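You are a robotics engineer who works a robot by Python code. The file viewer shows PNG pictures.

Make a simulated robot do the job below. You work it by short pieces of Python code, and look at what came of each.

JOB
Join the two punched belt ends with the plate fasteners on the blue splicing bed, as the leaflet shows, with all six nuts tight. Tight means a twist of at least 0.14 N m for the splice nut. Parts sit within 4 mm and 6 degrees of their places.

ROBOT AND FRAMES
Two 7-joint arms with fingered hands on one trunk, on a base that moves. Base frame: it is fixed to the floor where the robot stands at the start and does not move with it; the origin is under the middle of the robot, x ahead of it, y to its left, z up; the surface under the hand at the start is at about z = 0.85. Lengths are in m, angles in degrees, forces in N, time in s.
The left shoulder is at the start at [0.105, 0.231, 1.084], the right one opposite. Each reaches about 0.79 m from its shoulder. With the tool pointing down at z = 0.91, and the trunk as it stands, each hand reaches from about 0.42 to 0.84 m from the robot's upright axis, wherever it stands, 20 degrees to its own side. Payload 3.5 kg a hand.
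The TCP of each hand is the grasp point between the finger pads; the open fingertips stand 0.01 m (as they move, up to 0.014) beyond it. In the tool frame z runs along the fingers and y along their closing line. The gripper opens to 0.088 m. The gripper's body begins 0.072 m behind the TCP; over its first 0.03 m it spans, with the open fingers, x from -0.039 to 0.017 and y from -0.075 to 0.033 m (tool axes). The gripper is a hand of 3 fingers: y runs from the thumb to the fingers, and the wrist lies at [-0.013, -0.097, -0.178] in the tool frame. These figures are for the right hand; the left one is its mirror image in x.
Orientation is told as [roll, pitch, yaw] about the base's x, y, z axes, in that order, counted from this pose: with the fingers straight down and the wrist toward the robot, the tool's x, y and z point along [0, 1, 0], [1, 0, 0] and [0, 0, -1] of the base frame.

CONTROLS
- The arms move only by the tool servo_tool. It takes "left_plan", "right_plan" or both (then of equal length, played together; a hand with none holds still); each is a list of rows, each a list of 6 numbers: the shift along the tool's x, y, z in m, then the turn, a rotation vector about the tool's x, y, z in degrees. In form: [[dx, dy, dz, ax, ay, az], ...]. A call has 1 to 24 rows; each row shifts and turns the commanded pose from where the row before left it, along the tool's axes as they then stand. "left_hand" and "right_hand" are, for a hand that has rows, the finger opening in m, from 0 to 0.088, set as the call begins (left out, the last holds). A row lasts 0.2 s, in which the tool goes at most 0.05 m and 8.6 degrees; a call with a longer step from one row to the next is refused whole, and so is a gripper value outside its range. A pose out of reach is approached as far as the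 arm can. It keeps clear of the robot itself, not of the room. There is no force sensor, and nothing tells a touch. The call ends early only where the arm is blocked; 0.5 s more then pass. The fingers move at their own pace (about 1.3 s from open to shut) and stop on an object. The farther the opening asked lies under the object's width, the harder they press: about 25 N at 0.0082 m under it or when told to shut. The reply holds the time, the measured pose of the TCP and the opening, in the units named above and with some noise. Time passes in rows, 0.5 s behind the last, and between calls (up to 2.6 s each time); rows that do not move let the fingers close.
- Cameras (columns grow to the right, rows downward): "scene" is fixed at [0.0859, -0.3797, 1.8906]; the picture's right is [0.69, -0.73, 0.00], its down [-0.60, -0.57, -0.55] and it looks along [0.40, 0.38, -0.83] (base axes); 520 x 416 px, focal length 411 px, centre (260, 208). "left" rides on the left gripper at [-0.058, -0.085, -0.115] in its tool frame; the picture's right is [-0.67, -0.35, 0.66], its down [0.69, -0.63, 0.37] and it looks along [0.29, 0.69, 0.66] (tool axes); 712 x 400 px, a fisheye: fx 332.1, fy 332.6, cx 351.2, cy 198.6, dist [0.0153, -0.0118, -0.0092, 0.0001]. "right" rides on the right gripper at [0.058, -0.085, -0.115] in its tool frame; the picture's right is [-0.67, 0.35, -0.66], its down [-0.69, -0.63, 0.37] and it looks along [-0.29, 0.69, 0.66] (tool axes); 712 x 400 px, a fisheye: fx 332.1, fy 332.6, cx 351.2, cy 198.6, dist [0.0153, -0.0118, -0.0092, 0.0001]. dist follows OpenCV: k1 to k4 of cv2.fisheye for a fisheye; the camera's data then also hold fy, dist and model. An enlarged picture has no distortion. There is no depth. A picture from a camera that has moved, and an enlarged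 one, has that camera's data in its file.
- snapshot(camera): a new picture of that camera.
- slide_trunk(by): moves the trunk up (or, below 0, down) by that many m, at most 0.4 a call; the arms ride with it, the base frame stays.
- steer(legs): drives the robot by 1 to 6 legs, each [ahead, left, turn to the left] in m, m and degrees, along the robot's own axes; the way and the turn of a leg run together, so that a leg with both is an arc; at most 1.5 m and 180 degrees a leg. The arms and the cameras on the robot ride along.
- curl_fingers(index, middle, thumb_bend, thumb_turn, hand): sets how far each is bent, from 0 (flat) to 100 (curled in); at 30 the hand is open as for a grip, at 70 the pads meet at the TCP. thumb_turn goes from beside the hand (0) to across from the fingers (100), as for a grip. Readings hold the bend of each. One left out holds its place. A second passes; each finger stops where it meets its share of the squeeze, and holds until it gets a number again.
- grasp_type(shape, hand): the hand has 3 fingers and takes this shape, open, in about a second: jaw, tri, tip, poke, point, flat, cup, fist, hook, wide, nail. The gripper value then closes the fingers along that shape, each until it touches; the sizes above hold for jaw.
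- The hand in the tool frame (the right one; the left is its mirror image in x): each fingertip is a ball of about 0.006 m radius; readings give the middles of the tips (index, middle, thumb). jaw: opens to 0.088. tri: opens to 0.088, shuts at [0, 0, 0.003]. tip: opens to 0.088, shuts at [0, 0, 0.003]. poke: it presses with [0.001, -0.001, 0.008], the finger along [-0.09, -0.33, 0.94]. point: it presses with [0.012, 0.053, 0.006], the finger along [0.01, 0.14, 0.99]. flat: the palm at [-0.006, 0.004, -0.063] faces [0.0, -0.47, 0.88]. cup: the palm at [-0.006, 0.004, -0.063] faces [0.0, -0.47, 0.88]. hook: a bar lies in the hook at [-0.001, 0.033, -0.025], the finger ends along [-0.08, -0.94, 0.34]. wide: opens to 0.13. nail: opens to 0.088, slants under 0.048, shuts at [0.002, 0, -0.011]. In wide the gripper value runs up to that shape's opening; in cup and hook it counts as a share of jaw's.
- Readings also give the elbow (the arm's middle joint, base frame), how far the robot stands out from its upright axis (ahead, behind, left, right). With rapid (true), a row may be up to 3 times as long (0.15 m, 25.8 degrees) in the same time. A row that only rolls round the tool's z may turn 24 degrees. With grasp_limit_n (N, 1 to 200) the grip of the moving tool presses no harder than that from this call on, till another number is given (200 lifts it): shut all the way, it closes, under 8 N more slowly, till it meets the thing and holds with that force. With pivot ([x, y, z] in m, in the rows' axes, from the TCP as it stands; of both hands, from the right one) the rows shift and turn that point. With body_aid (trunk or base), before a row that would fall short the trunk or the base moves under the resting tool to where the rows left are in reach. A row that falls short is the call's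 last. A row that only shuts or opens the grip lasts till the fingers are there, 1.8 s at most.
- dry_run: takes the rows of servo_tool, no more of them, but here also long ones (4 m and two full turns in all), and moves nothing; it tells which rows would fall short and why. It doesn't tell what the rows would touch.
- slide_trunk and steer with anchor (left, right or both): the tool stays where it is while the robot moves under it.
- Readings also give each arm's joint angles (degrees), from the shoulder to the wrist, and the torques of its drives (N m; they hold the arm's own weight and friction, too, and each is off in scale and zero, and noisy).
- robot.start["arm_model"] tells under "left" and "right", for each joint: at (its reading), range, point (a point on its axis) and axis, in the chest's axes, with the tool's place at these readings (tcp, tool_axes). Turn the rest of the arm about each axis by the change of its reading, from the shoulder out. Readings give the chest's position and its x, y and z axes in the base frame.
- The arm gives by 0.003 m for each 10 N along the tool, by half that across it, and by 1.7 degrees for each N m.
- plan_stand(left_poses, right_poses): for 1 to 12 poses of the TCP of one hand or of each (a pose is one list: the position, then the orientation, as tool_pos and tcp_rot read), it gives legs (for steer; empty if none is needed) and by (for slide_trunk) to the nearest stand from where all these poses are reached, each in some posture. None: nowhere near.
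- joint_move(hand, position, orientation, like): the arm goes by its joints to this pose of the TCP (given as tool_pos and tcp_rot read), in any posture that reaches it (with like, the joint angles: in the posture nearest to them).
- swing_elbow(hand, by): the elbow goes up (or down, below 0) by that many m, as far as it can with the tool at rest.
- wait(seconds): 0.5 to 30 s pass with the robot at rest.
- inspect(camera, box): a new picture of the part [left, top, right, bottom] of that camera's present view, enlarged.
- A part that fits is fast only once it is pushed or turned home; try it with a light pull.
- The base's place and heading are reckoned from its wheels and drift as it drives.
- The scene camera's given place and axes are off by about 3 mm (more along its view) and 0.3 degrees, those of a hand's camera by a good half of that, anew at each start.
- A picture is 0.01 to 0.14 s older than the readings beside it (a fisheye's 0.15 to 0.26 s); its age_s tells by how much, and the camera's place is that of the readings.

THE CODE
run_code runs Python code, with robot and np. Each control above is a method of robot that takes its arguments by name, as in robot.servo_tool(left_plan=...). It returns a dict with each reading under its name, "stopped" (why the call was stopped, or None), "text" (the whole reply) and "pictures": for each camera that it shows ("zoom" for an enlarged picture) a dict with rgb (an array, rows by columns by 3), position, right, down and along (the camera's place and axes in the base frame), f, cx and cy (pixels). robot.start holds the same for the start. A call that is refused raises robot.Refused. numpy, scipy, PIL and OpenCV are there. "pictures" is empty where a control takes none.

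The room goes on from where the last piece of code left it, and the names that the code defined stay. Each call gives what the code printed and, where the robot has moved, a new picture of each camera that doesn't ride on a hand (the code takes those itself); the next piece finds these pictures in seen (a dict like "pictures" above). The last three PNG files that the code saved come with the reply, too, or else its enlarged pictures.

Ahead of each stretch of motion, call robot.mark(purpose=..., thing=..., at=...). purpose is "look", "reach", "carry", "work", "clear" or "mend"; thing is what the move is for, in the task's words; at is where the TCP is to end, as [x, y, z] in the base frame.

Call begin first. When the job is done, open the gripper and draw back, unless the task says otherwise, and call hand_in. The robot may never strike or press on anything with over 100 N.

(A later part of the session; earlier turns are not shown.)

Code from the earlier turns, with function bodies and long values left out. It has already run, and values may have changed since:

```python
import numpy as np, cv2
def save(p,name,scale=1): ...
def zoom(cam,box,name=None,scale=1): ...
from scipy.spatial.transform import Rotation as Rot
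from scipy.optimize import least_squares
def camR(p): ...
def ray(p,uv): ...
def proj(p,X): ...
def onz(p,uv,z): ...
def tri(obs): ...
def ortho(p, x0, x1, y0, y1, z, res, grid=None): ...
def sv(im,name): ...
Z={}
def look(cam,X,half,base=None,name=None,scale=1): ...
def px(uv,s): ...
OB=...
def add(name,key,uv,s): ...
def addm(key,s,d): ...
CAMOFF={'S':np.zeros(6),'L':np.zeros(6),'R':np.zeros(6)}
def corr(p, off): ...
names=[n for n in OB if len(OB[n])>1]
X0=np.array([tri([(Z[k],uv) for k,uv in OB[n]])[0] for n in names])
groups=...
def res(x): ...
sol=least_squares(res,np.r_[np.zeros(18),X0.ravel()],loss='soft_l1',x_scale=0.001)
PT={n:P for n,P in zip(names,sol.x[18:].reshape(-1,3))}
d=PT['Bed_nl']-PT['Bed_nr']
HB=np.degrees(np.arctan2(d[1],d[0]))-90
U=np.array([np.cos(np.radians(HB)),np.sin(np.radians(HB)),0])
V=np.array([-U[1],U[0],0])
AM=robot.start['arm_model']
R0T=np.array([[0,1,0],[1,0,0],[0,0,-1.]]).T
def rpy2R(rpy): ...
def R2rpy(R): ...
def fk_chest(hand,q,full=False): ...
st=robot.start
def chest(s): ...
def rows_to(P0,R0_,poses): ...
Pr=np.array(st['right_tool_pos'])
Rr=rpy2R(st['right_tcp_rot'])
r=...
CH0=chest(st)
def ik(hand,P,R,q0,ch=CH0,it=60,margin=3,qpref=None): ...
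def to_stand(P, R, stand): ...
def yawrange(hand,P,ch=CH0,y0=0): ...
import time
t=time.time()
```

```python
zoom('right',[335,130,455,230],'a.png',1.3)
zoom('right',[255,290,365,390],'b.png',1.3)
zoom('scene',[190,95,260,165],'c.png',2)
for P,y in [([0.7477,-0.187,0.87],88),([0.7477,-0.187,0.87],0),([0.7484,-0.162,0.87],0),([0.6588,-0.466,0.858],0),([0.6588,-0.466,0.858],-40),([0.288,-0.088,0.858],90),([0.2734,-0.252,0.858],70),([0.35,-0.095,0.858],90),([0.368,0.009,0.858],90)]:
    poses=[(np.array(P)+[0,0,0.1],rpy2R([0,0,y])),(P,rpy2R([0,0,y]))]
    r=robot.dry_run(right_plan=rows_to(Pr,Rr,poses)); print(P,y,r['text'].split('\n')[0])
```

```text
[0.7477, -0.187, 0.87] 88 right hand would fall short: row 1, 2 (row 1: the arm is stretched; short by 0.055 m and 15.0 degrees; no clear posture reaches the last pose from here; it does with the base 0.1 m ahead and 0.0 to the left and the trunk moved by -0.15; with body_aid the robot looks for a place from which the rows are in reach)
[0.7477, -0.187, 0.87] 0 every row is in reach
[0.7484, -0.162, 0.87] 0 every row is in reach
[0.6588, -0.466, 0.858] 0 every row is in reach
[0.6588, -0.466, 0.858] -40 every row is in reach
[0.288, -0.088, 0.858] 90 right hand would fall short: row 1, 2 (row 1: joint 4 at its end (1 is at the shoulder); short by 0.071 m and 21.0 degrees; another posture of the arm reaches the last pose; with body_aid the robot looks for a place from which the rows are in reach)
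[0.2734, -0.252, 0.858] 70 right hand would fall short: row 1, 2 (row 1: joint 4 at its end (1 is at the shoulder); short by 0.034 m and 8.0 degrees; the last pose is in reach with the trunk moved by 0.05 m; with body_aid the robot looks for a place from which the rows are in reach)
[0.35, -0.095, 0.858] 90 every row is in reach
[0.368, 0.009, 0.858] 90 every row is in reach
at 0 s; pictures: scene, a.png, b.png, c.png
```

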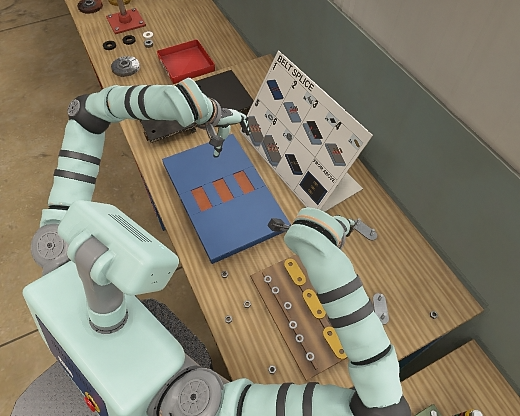

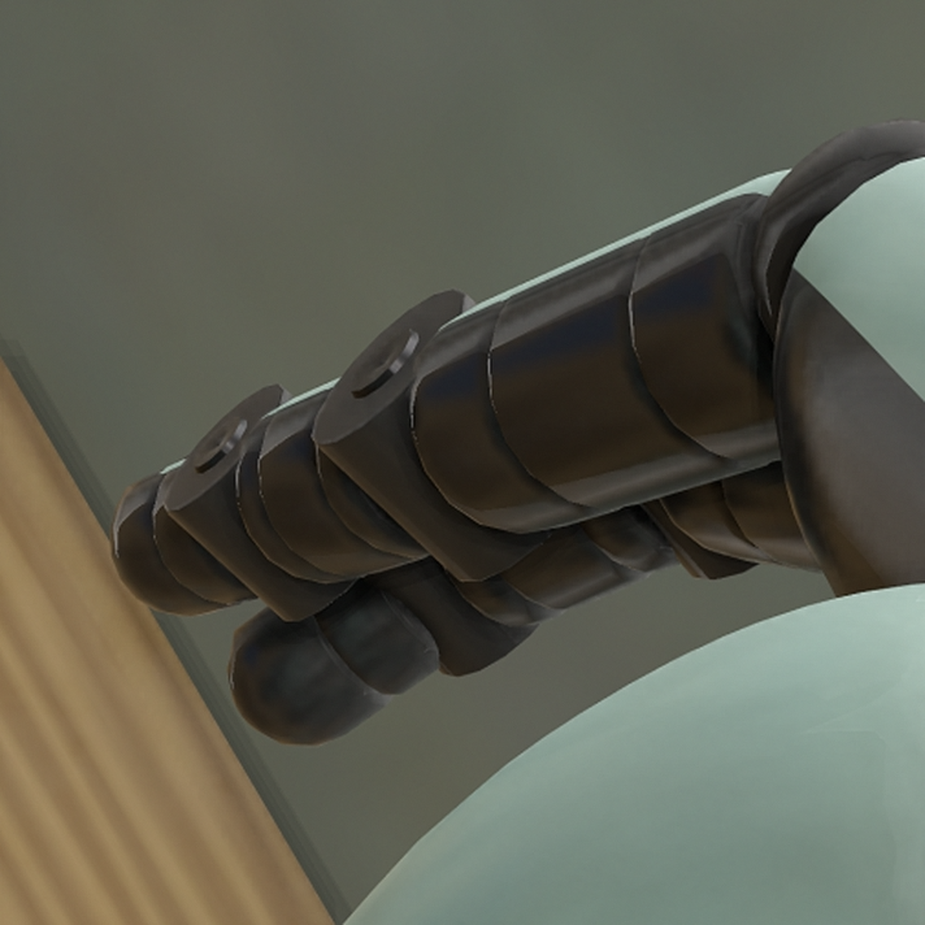

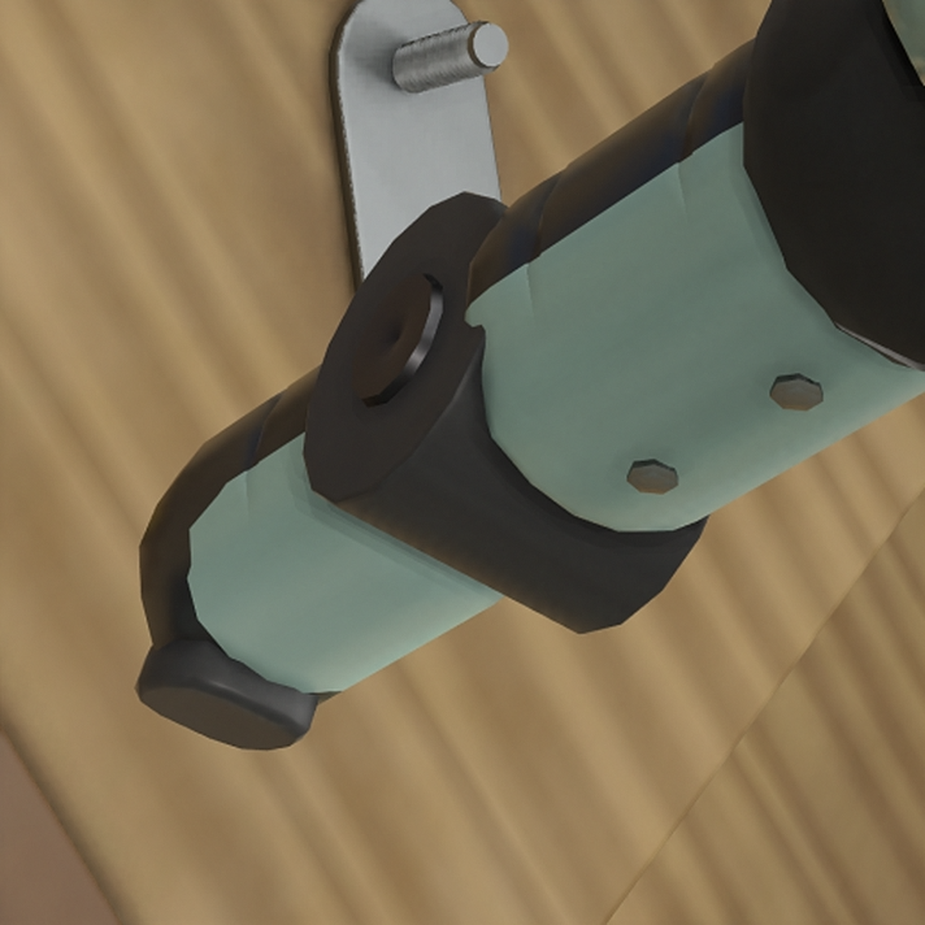

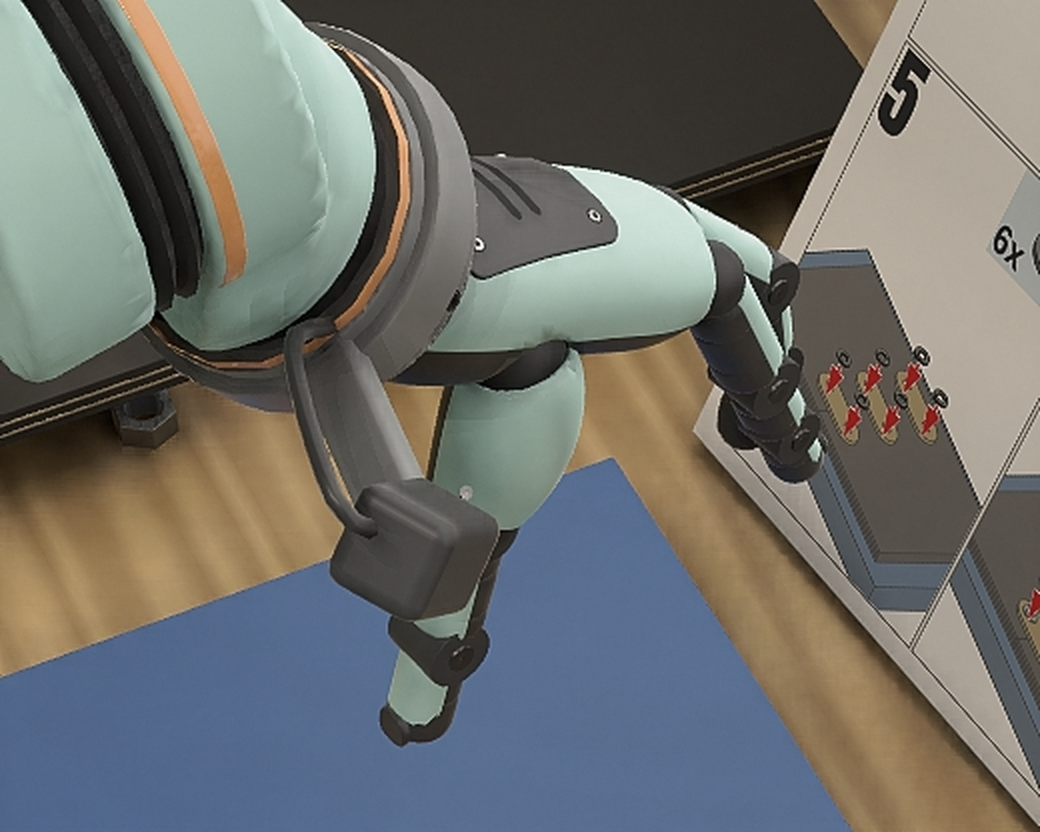

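```python
from scipy.ndimage import map_coordinates, gaussian_filter
from scipy.spatial.transform import Slerp
rs=[robot.snapshot(camera='right') for _ in range(12)]
print(np.std([r['right_tool_pos'] for r in rs],0),np.mean([r['right_tool_pos'] for r in rs],0),np.mean([r['right_tcp_rot'] for r in rs],0),np.std([r['right_tcp_rot'] for r in rs],0))
print(np.std([r['pictures']['right']['position'] for r in rs],0),np.std([r['right_joint torques'] for r in rs],0))
print(rs[0].keys())
CMD={h:(np.array(st[h+'_tool_pos']),rpy2R([0,0,0])) for h in ['left','right']}
LAST=dict(st)
def upd(r):
    LAST.update({k:v for k,v in r.items() if k!='pictures'})
    if r.get('stopped'): print('STOPPED',r['stopped'])
    return r
def meas(h): return np.array(LAST[h+'_tool_pos']),rpy2R(LAST[h+'_tcp_rot'])
def rinterp(Ra,Rb,t): return Ra@Rot.from_rotvec(t*Rot.from_matrix(Ra.T@Rb).as_rotvec()).as_matrix()
def dense(start,wps,blend=0.04):
    pts=[start]+[(np.array(P,float),R) for P,R in wps]
    out=[pts[0]]
    def lerp(a,b,t): return (a[0]+(b[0]-a[0])*t,rinterp(a[1],b[1],t))
    def seglen(a,b): return max(np.linalg.norm(a[0]-b[0]),0.1*np.linalg.norm(Rot.from_matrix(a[1].T@b[1]).as_rotvec()),1e-9)
    cur=pts[0]
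    for i in range(1,len(pts)):
        if i<len(pts)-1:
            bl=blend[i-1] if hasattr(blend,'__len__') else blend
            a=lerp(pts[i],pts[i-1],min(0.5 if i>1 else 0.9,bl/seglen(pts[i],pts[i-1]))); b=lerp(pts[i],pts[i+1],min(0.5 if i<len(pts)-2 else 0.9,bl/seglen(pts[i],pts[i+1])))
            out+=[lerp(cur,a,t) for t in np.linspace(0,1,30)[1:]]
            out+=[lerp(lerp(a,pts[i],t),lerp(pts[i],b,t),t) for t in np.linspace(0,1,20)[1:]]; cur=b
        else: out+=[lerp(cur,pts[i],t) for t in np.linspace(0,1,30)[1:]]
    return out
def timing(ds,v,w,v0,v1,acc):
    dp=np.array([np.linalg.norm(b[0]-a[0]) for a,b in zip(ds,ds[1:])]); da=np.array([np.degrees(np.linalg.norm(Rot.from_matrix(a[1].T@b[1]).as_rotvec())) for a,b in zip(ds,ds[1:])])
    d=np.maximum(np.maximum(dp,da*v/w),1e-9); s=np.r_[0,np.cumsum(d)]; sm=(s[1:]+s[:-1])/2
    vel=np.minimum(v,np.minimum(np.sqrt(v0**2+2*acc*sm),np.sqrt(v1**2+2*acc*(s[-1]-sm))))
    return np.r_[0,np.cumsum(d/vel)]
def sample(ds,T,n):
    out=[]
    for t in np.linspace(0,T[-1],n+1)[1:]:
        i=min(max(np.searchsorted(T,t)-1,0),len(ds)-2); f=(t-T[i])/max(T[i+1]-T[i],1e-12)
        out.append((ds[i][0]+(ds[i+1][0]-ds[i][0])*f,rinterp(ds[i][1],ds[i+1][1],f)))
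    return out
def plan(right=None,left=None,v=0.045,w=8.0,v0=0.012,v1=0.008,acc=0.015,blend=0.04,nmin=1):
    D={h:dense(CMD[h],wp,blend) for h,wp in [('right',right),('left',left)] if wp}
    T={h:timing(D[h],v,w,min(v0,v),min(v1,v),acc) for h in D}
    n=max(nmin,int(np.ceil(max(T[h][-1] for h in D)-1e-6)))
    return {h:sample(D[h],T[h],n) for h in D}
def play(PS,grip={},dry=False,**kw):
    n=len(next(iter(PS.values())))
    if dry:
        idx=list(range(n)) if n<=24 else list(np.linspace(0,n-1,24).round().astype(int))
        r=robot.dry_run(**{h+'_plan':rows_to(*CMD[h],[PS[h][i] for i in idx]) for h in PS}); print(n,'rows:',[l for l in r['text'].split('\n') if 'fingertips' not in l]); return r
    k=int(np.ceil(n/24)); cuts=np.linspace(0,n,k+1).round().astype(int)
    for a,b in zip(cuts,cuts[1:]):
        args={h+'_plan':rows_to(*CMD[h],PS[h][a:b]) for h in PS}
        if a==0: args.update({h+'_hand':float(g) for h,g in grip.items()})
        r=upd(robot.servo_tool(**args,**kw))
        for h in PS: CMD[h]=PS[h][b-1]
        if r.get('stopped') or 'short' in r['text']:
            print(r['text']); raise RuntimeError('move ended short')
    return r
def err(h):
    P,R=meas(h); return (P-CMD[h][0])*1000,np.degrees(Rot.from_matrix(R@CMD[h][1].T).as_rotvec())
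def show(h): 
    e=err(h); print(h,'t',LAST['clock'],LAST[h+'_tool_pos'],LAST[h+'_tcp_rot'],'gap',LAST[h+'_finger_gap'],'err',e[0].round(1),e[1].round(2))
def go(right=None,left=None,grip={},dry=False,kw={},**pk):
    r=play(plan(right,left,**pk),grip,dry,**kw)
    if not dry:
        for h,wp in [('right',right),('left',left)]:
            if wp: show(h)
    return r
def Y(y): return rpy2R([0,0,y])
def uvz(u,v,z): return U*u+V*v+np.array([0,0,z])
def mark(p,t,at): robot.mark(purpose=p,thing=t,at=[float(round(x,4)) for x in at])
def cpic(cam,p): return corr(p,CAMOFF[cam[0].upper()])
def snap(cam): return cpic(cam,robot.snapshot(camera=cam)['pictures'][cam])
def lk(cam,X,half,name=None,scale=1):
    z=look(cam,X,half,snap(cam),name,scale); q=cpic(cam,z); q['raw']={k:v for k,v in z.items() if k!='rgb'}; q['cam']=cam; return q
go(right=[([0.610,-0.211,0.93],Y(0))],left=[([0.42,0.48,1.10],Y(-10))],dry=True);
```

```text
Traceback (most recent call last):
  File "code14", line 5, in <module>
    print(np.std([r['right_tool_pos'] for r in rs],0),np.mean([r['right_tool_pos'] for r in rs],0),np.mean([r['right_tcp_rot'] for r in rs],0),np.std([r['right_tcp_rot'] for r in rs],0))
                  ~^^^^^^^^^^^^^^^^^^
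KeyError: 'right_tool_pos'
at 0 s; pictures: none, as the robot has not moved
```

```python
print(rs[0].keys(), np.std([r['pictures']['right']['position'] for r in rs],0),np.std([r['pictures']['right']['along'] for r in rs],0))
CMD={h:(np.array(st[h+'_tool_pos']),rpy2R([0,0,0])) for h in ['left','right']}
LAST=dict(st)
def upd(r):
    LAST.update({k:v for k,v in r.items() if k!='pictures'})
    if r.get('stopped'): print('STOPPED',r['stopped'])
    return r
def meas(h): return np.array(LAST[h+'_tool_pos']),rpy2R(LAST[h+'_tcp_rot'])
def rinterp(Ra,Rb,t): return Ra@Rot.from_rotvec(t*Rot.from_matrix(Ra.T@Rb).as_rotvec()).as_matrix()
def dense(start,wps,blend=0.04):
    pts=[start]+[(np.array(P,float),R) for P,R in wps]
    out=[pts[0]]
    def lerp(a,b,t): return (a[0]+(b[0]-a[0])*t,rinterp(a[1],b[1],t))
    def seglen(a,b): return max(np.linalg.norm(a[0]-b[0]),0.1*np.linalg.norm(Rot.from_matrix(a[1].T@b[1]).as_rotvec()),1e-9)
    cur=pts[0]
    for i in range(1,len(pts)):
        if i<len(pts)-1:
            bl=blend[i-1] if hasattr(blend,'__len__') else blend
            a=lerp(pts[i],pts[i-1],min(0.5 if i>1 else 0.9,bl/seglen(pts[i],pts[i-1]))); b=lerp(pts[i],pts[i+1],min(0.5 if i<len(pts)-2 else 0.9,bl/seglen(pts[i],pts[i+1])))
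            out+=[lerp(cur,a,t) for t in np.linspace(0,1,30)[1:]]
            out+=[lerp(lerp(a,pts[i],t),lerp(pts[i],b,t),t) for t in np.linspace(0,1,20)[1:]]; cur=b
        else: out+=[lerp(cur,pts[i],t) for t in np.linspace(0,1,30)[1:]]
    return out
def timing(ds,v,w,v0,v1,acc):
    dp=np.array([np.linalg.norm(b[0]-a[0]) for a,b in zip(ds,ds[1:])]); da=np.array([np.degrees(np.linalg.norm(Rot.from_matrix(a[1].T@b[1]).as_rotvec())) for a,b in zip(ds,ds[1:])])
    d=np.maximum(np.maximum(dp,da*v/w),1e-9); s=np.r_[0,np.cumsum(d)]; sm=(s[1:]+s[:-1])/2
    vel=np.minimum(v,np.minimum(np.sqrt(v0**2+2*acc*sm),np.sqrt(v1**2+2*acc*(s[-1]-sm))))
    return np.r_[0,np.cumsum(d/vel)]
def sample(ds,T,n):
    out=[]
    for t in np.linspace(0,T[-1],n+1)[1:]:
        i=min(max(np.searchsorted(T,t)-1,0),len(ds)-2); f=(t-T[i])/max(T[i+1]-T[i],1e-12)
        out.append((ds[i][0]+(ds[i+1][0]-ds[i][0])*f,rinterp(ds[i][1],ds[i+1][1],f)))
    return out
def plan(right=None,left=None,v=0.045,w=8.0,v0=0.012,v1=0.008,acc=0.015,blend=0.04,nmin=1):
    D={h:dense(CMD[h],wp,blend) for h,wp in [('right',right),('left',left)] if wp}
    T={h:timing(D[h],v,w,min(v0,v),min(v1,v),acc) for h in D}
    n=max(nmin,int(np.ceil(max(T[h][-1] for h in D)-1e-6)))
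    return {h:sample(D[h],T[h],n) for h in D}
def play(PS,grip={},dry=False,**kw):
    n=len(next(iter(PS.values())))
    if dry:
        idx=list(range(n)) if n<=24 else list(np.linspace(0,n-1,24).round().astype(int))
        r=robot.dry_run(**{h+'_plan':rows_to(*CMD[h],[PS[h][i] for i in idx]) for h in PS}); print(n,'rows:',[l for l in r['text'].split('\n') if 'fingertips' not in l]); return r
    k=int(np.ceil(n/24)); cuts=np.linspace(0,n,k+1).round().astype(int)
    for a,b in zip(cuts,cuts[1:]):
        args={h+'_plan':rows_to(*CMD[h],PS[h][a:b]) for h in PS}
        if a==0: args.update({h+'_hand':float(g) for h,g in grip.items()})
        r=upd(robot.servo_tool(**args,**kw))
        for h in PS: CMD[h]=PS[h][b-1]
        if r.get('stopped') or 'short' in r['text']:
            print(r['text']); raise RuntimeError('move ended short')
    return r
def err(h):
    P,R=meas(h); return (P-CMD[h][0])*1000,np.degrees(Rot.from_matrix(R@CMD[h][1].T).as_rotvec())
def show(h): 
    e=err(h); print(h,'t',LAST['clock'],LAST[h+'_tool_pos'],LAST[h+'_tcp_rot'],'gap',LAST[h+'_finger_gap'],'err',e[0].round(1),e[1].round(2))
def go(right=None,left=None,grip={},dry=False,kw={},**pk):
    r=play(plan(right,left,**pk),grip,dry,**kw)
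    if not dry:
        for h,wp in [('right',right),('left',left)]:
            if wp: show(h)
    return r
def Y(y): return rpy2R([0,0,y])
def uvz(u,v,z): return U*u+V*v+np.array([0,0,z])
def mark(p,t,at): robot.mark(purpose=p,thing=t,at=[float(round(x,4)) for x in at])
def cpic(cam,p): return corr(p,CAMOFF[cam[0].upper()])
def snap(cam): return cpic(cam,robot.snapshot(camera=cam)['pictures'][cam])
def lk(cam,X,half,name=None,scale=1):
    z=look(cam,X,half,snap(cam),name,scale); q=cpic(cam,z); q['raw']={k:v for k,v in z.items() if k!='rgb'}; q['cam']=cam; return q
go(right=[([0.610,-0.211,0.93],Y(0))],left=[([0.42,0.48,1.10],Y(-10))],dry=True);
```

```text
dict_keys(['stopped', 'text', 'taken', 'pictures']) [0. 0. 0.] [0. 0. 0.]
11 rows: ['every row is in reach']
at 0 s; pictures: scene
```

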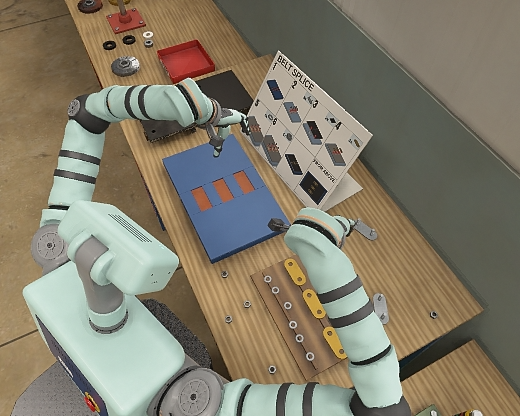

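```python
mark('reach','bottom plate with studs',[0.610,-0.209,0.869])
r=go(right=[([0.606,-0.209,0.99],Y(0)),([0.610,-0.209,0.91],Y(0))],left=[([0.42,0.48,1.10],Y(-10))],grip={'right':0.035})
print(r['text'])
save(snap('right'),'a.png',1.5)
Z['R_B']=lk('right',[0.610,-0.19,0.875],0.05,'b.png',1.3)
save(snap('left'),'c.png',1.5)
```

```text
right t 3.4 [0.6076, -0.2088, 0.9125] [0.1, 0.1, 0.0] gap 0.0342 err [-2.4  0.2  2.5] [ 0.1  0.1 -0. ]
left t 3.4 [0.42, 0.4824, 1.1003] [-0.1, 0.0, -9.9] gap 0.0875 err [0.  2.4 0.3] [-0.1   0.02  0.1 ]
clock: 3.4
left_tool_pos: [0.42, 0.4824, 1.1003]
left_tcp_rot: [-0.1, 0.0, -9.9]
left_finger_gap: 0.0875
left_shape: jaw
left_bend: [30.0, 30.0, 30.0, 97.0]
left_fingertips: [[-0.0058, 0.0481, 0.0023], [0.0095, 0.0497, 0.0038], [-0.0003, -0.0499, 0.0013]]
left_joint angles: [93.6, 127.1, -61.8, 103.9, 142.3, -82.6, 19.2]
left_joint torques: [3.78, 2.51, 8.54, -2.95, -0.08, 0.34, 0.06]
left_elbow: [0.0508, 0.5091, 1.1851]
right_tool_pos: [0.6076, -0.2088, 0.9125]
right_tcp_rot: [0.1, 0.1, 0.0]
right_finger_gap: 0.0342
right_shape: jaw
right_bend: [54.0, 54.0, 54.0, 100.0]
right_fingertips: [[0.005, 0.0238, 0.0036], [-0.008, 0.023, 0.0027], [0.0002, -0.0239, 0.0035]]
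right_joint angles: [76.5, 63.6, -49.0, 104.9, 84.5, -94.9, 84.8]
right_joint torques: [12.68, 5.55, 5.73, 0.36, -0.19, -0.03, 0.01]
right_elbow: [0.3248, -0.4395, 1.0431]
left joints allow a turn about the tool's z of: [30.0, -70.0]
right joints allow a turn about the tool's z of: [100.0, -130.0]
trunk travel left (down, up): [-0.15, 0.305]
robot x, y, heading: [0.0011, 0.0008, -0.2]
stands out: [0.66, 0.234, 0.587, 0.51]
chest position: [0.0461, 0.001, 1.0685]
chest axes: [[0.9699, -0.0001, -0.2437], [0.0, 1.0, -0.0007], [0.2437, 0.0007, 0.9699]]
at 3 s; pictures: scene, a.png, b.png, c.png
```

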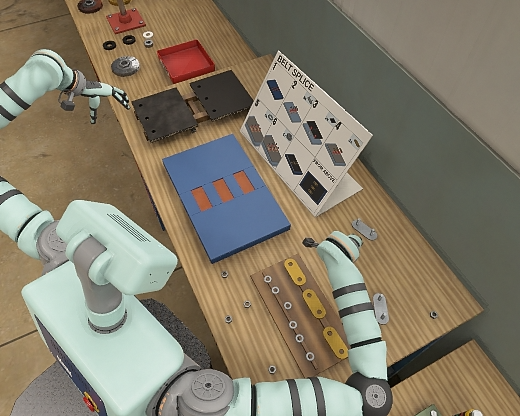

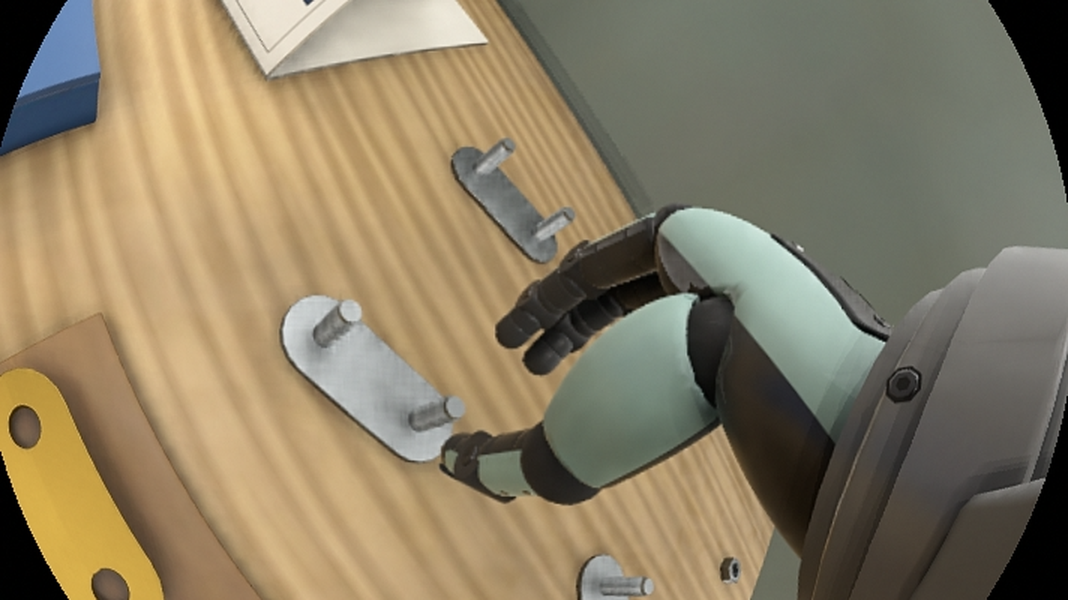

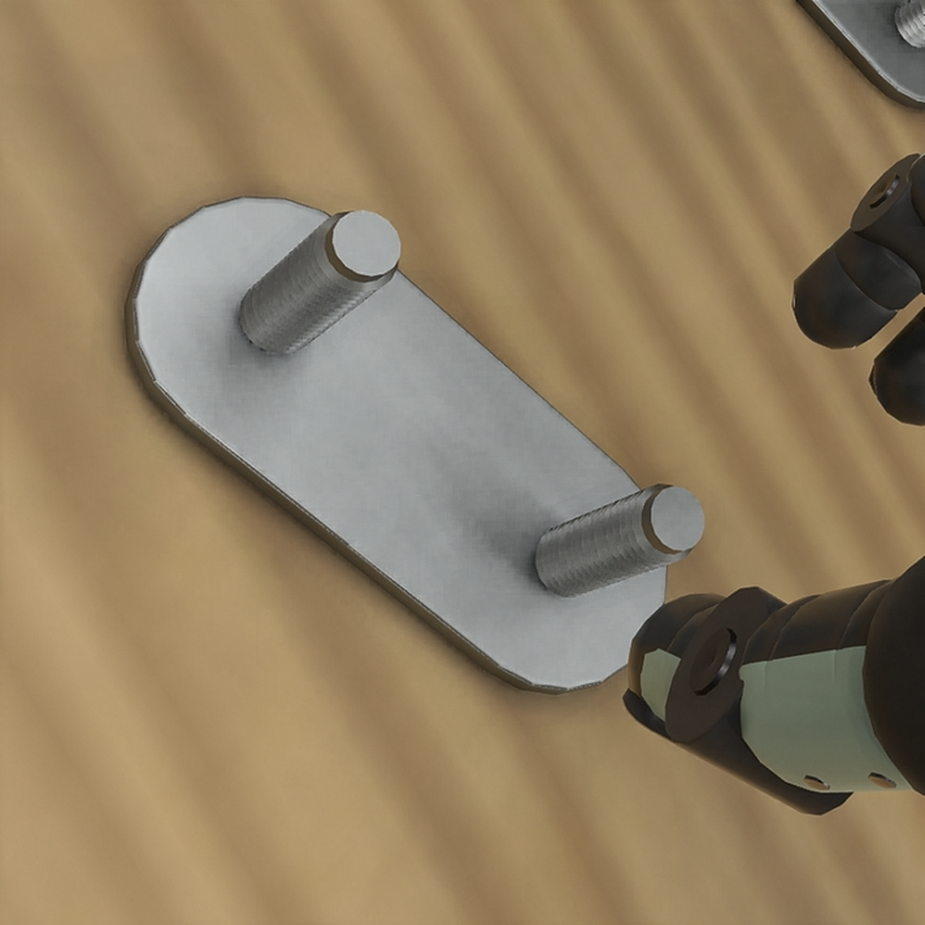

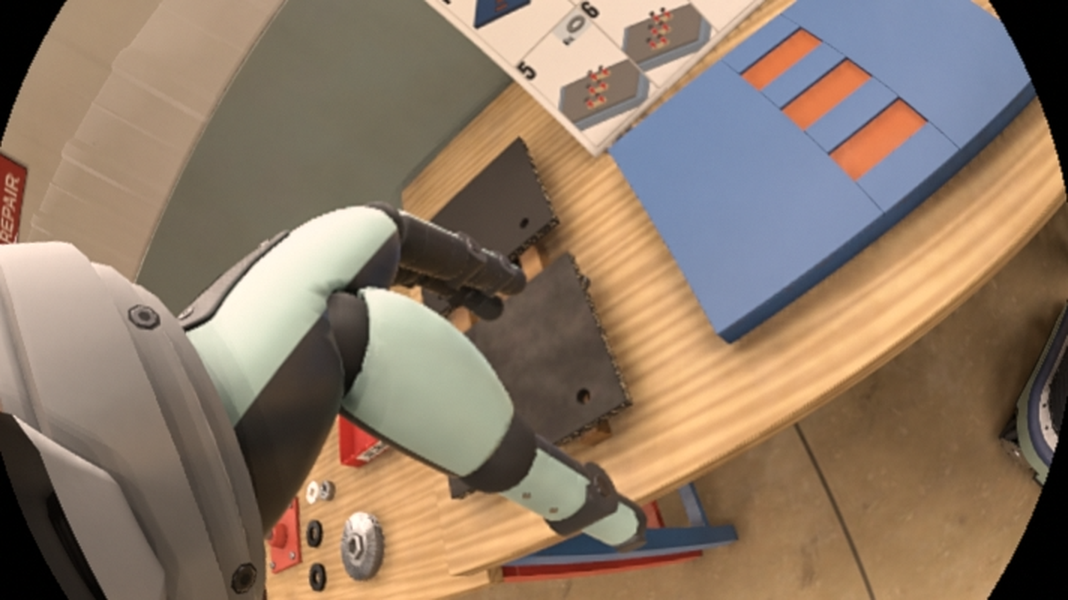

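```python
def prep(p,sig=1.0):
    if '_s' not in p: p['_s']=gaussian_filter(p['rgb'].astype(float),(sig,sig,0))
    return p['_s']
def find_edges(p,P,Tn,sr):
    im=prep(p); uv=proj(p,P); t=proj(p,P+Tn*1e-4)-uv; t/=np.linalg.norm(t,axis=1)[:,None]+1e-12; nn=np.c_[t[:,1],-t[:,0]]
    s=np.arange(-sr-1,sr+1.01,0.5); g=uv[:,None,:]+s[None,:,None]*nn[:,None,:]
    prof=0
    for o in (-1,0,1):
        gg=g+o*t[:,None,:]
        prof=prof+np.stack([map_coordinates(im[...,c],[gg[...,1],gg[...,0]],order=1,mode='nearest') for c in range(3)],-1)/3
    gr=np.linalg.norm(prof[:,2:]-prof[:,:-2],axis=2); ss=s[1:-1]
    k=np.argmax((gr*np.exp(-0.5*(ss/sr)**2))[:,1:-1],1)+1; i=np.arange(len(k))
    a,b,c=gr[i,k-1],gr[i,k],gr[i,k+1]; off=np.clip(0.5*(a-c)/np.minimum(a-2*b+c,-1e-6),-1,1)
    e=uv+(ss[k]+0.5*off)[:,None]*nn
    H,W=im.shape[:2]; ok=(b>4)&(b>=a)&(b>=c)&(uv[:,0]>3)&(uv[:,0]<W-4)&(uv[:,1]>3)&(uv[:,1]<H-4)
    return e,nn,ok
def fit(pics,model,x0,sig,srs=(12,6,3,2),draw=None,scale=1.3,quiet=False):
    # model(x,p)->points,tangents ; sig: prior sigma per parameter
    x0=np.array(x0,float); x=x0.copy(); sig=np.array(sig,float)
    for sr in srs:
        E=[find_edges(p,*model(x,p),sr) for p in pics]
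        def rs(y):
            xx=x0+y*sig
            return np.concatenate([(((proj(p,model(xx,p)[0])-e)*n).sum(1))[ok] for p,(e,n,ok) in zip(pics,E)]+[y*0.7])
        s=least_squares(rs,(x-x0)/sig,loss='cauchy',f_scale=max(0.7,sr/5)); x=x0+s.x*sig
    f=s.fun[:-len(x)]; q=(int((abs(f)<1).sum()),sum(len(e[2]) for e in E),round(float(np.median(abs(f))),2))
    if not quiet: print('fit inliers/total/med',q)
    if draw:
        for p,nm in zip(pics,draw):
            if nm: overlay(p,model(x,p)[0],nm,scale)
    return x,q
def overlay(p,P,nm,scale=1.3,col=(255,0,0)):
    im=cv2.resize(p['rgb'].astype(np.uint8),None,fx=scale,fy=scale,interpolation=cv2.INTER_CUBIC)
    for uv in proj(p,np.array(P)):
        if np.all(np.abs(uv)<1e4): cv2.circle(im,tuple(int(round(((a+0.5)*scale-0.5)*16)) for a in uv),18,col,-1,cv2.LINE_AA,4)
    sv(im,nm)
def circ(c,r,n=36,a0=0,a1=360,R=np.eye(3)):
    a=np.radians(np.linspace(a0,a1,n,endpoint=(a1-a0)<360)); P=np.c_[np.cos(a),np.sin(a),0*a]; T=np.c_[-np.sin(a),np.cos(a),0*a]
    return np.array(c)+r*P@R.T,T@R.T
def seg(a,b,n=12,m=0.08):
    a=np.array(a,float); b=np.array(b,float); t=np.linspace(m,1-m,n)[:,None]
    return a+(b-a)*t,np.tile((b-a)/np.linalg.norm(b-a),(n,1))
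def cat(*L): return np.vstack([l[0] for l in L]),np.vstack([l[1] for l in L])
def xf(m,c,R): return np.array(c)+m[0]@R.T,m[1]@R.T
def stadium(hl,r,z=0): return cat(circ([hl,0,z],r,20,-90,90),circ([-hl,0,z],r,20,90,270),seg([-hl,r,z],[hl,r,z],14),seg([-hl,-r,z],[hl,-r,z],14))
def RZ(a): return Rot.from_euler('z',a,degrees=True).as_matrix()
def m_studplate(x,p): # cx,cy,ztop,ang,half,rtop,h,hl,r
    return xf(cat(circ([x[4],0,0],x[5]),circ([-x[4],0,0],x[5]),stadium(x[7],x[8],-x[6])),x[:3],RZ(x[3]))
def m_tops(x,p): return xf(cat(circ([x[4],0,0],x[5]),circ([-x[4],0,0],x[5])),x[:3],RZ(x[3]))
print(onz(Z['R_B'],px((364,243),1.3),0.8793),onz(Z['R_B'],px((677,518),1.3),0.8793))
Rs0=corr(Z['R_studs'],CAMOFF['R'])
x,q=fit([Z['R_B'],Rs0],m_tops,[0.6102,-0.186,0.8793,89.7,0.025,0.004],[.003,.003,.003,3,.001,.001],draw=['a.png','b.png']); print(x)
x,q=fit([Z['R_B'],Rs0],m_studplate,list(x)+[0.028,0.025,0.017],[.003,.003,.003,3,.001,.001,.003,.002,.002],draw=['a.png','b.png']); print(x)
```

```text
[ 0.6118 -0.1615  0.8793] [ 0.6117 -0.2123  0.8793]
fit inliers/total/med (69, 144, 0.08)
[ 0.6085 -0.1858  0.8851 89.6127  0.0244  0.0038]
fit inliers/total/med (115, 280, 0.11)
[ 0.6081 -0.1856  0.8856 89.6212  0.0243  0.0038  0.0289  0.0235  0.0172]
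at 3 s; pictures: a.png, b.png
```

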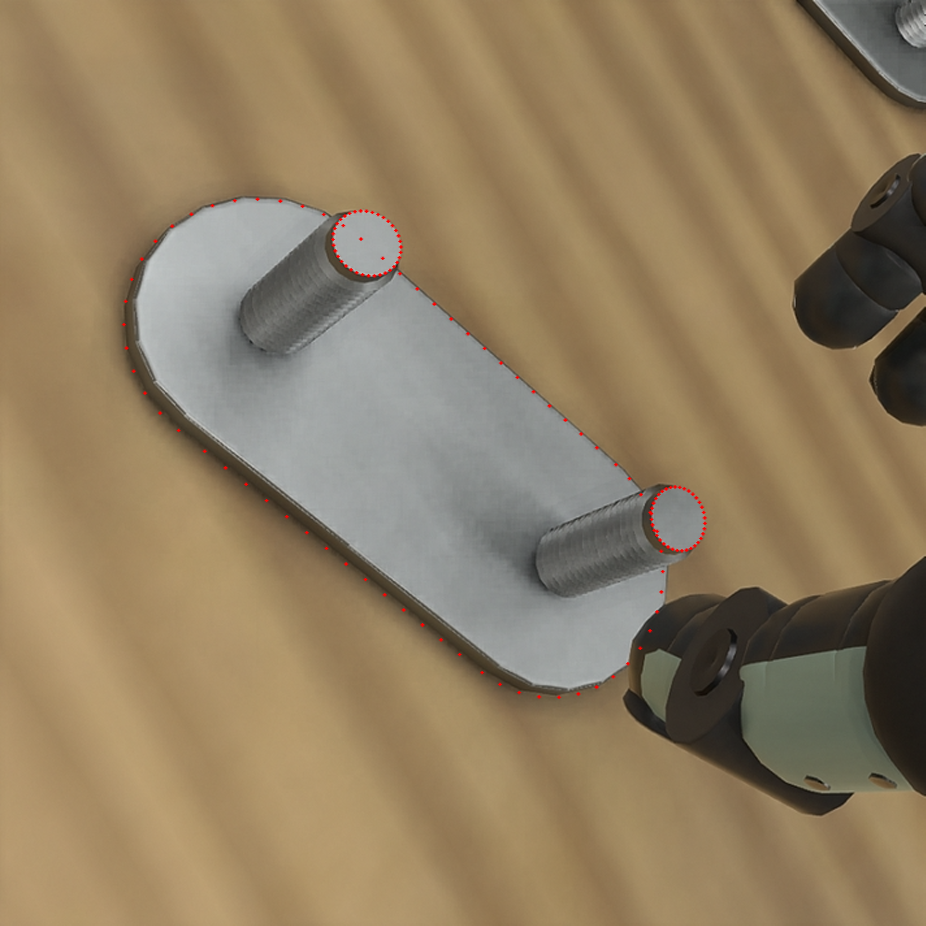

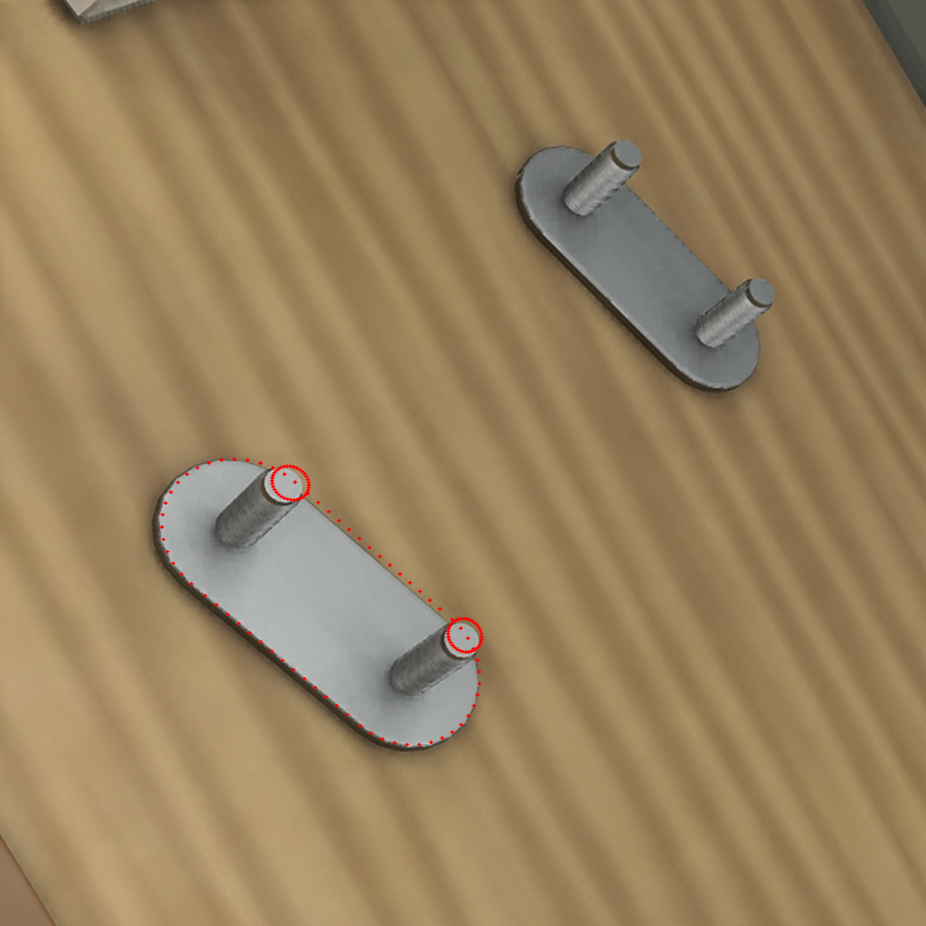

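```python
z2=lk('right',[0.610,-0.19,0.875],0.05)
print(z2['raw'],'\n',Z['R_B']['raw'])
for p in [Z['R_B'],z2]:
    x,q=fit([p],m_tops,[0.6105,-0.186,0.8816,89.7,0.025,0.004],[.003,.003,.003,3,1e-6,.001]); print(x)
Z['R_B']=z2
Z['S_B']=lk('scene',[0.610,-0.21,0.90],0.09,'a.png',2)
Z['S_belt2']=lk('scene',[0.72,0.55,0.88],0.22,'b.png',2)
Z['L_B']=lk('left',[0.55,0.2,0.88],0.11,'c.png',1.5)
```

```text
{'position': array([ 0.5223, -0.1516,  1.0275]), 'right': array([ 0.3482, -0.67  ,  0.6556]), 'down': array([-0.6306, -0.6849, -0.365 ]), 'along': array([ 0.6936, -0.2863, -0.6611]), 'f': 1078.2, 'cx': 678.1, 'cy': 156.9, 'age_s': 0.159} 
 {'position': array([ 0.5223, -0.1516,  1.0275]), 'right': array([ 0.3482, -0.67  ,  0.6556]), 'down': array([-0.6306, -0.6849, -0.365 ]), 'along': array([ 0.6936, -0.2863, -0.6611]), 'f': 1078.2, 'cx': 678.1, 'cy': 156.9, 'age_s': 0.159}
fit inliers/total/med (65, 72, 0.08)
[ 0.6107 -0.1866  0.8814 89.6027  0.025   0.0039]
fit inliers/total/med (65, 72, 0.08)
[ 0.6107 -0.1866  0.8814 89.6046  0.025   0.0039]
at 3 s; pictures: a.png, b.png, c.png
```

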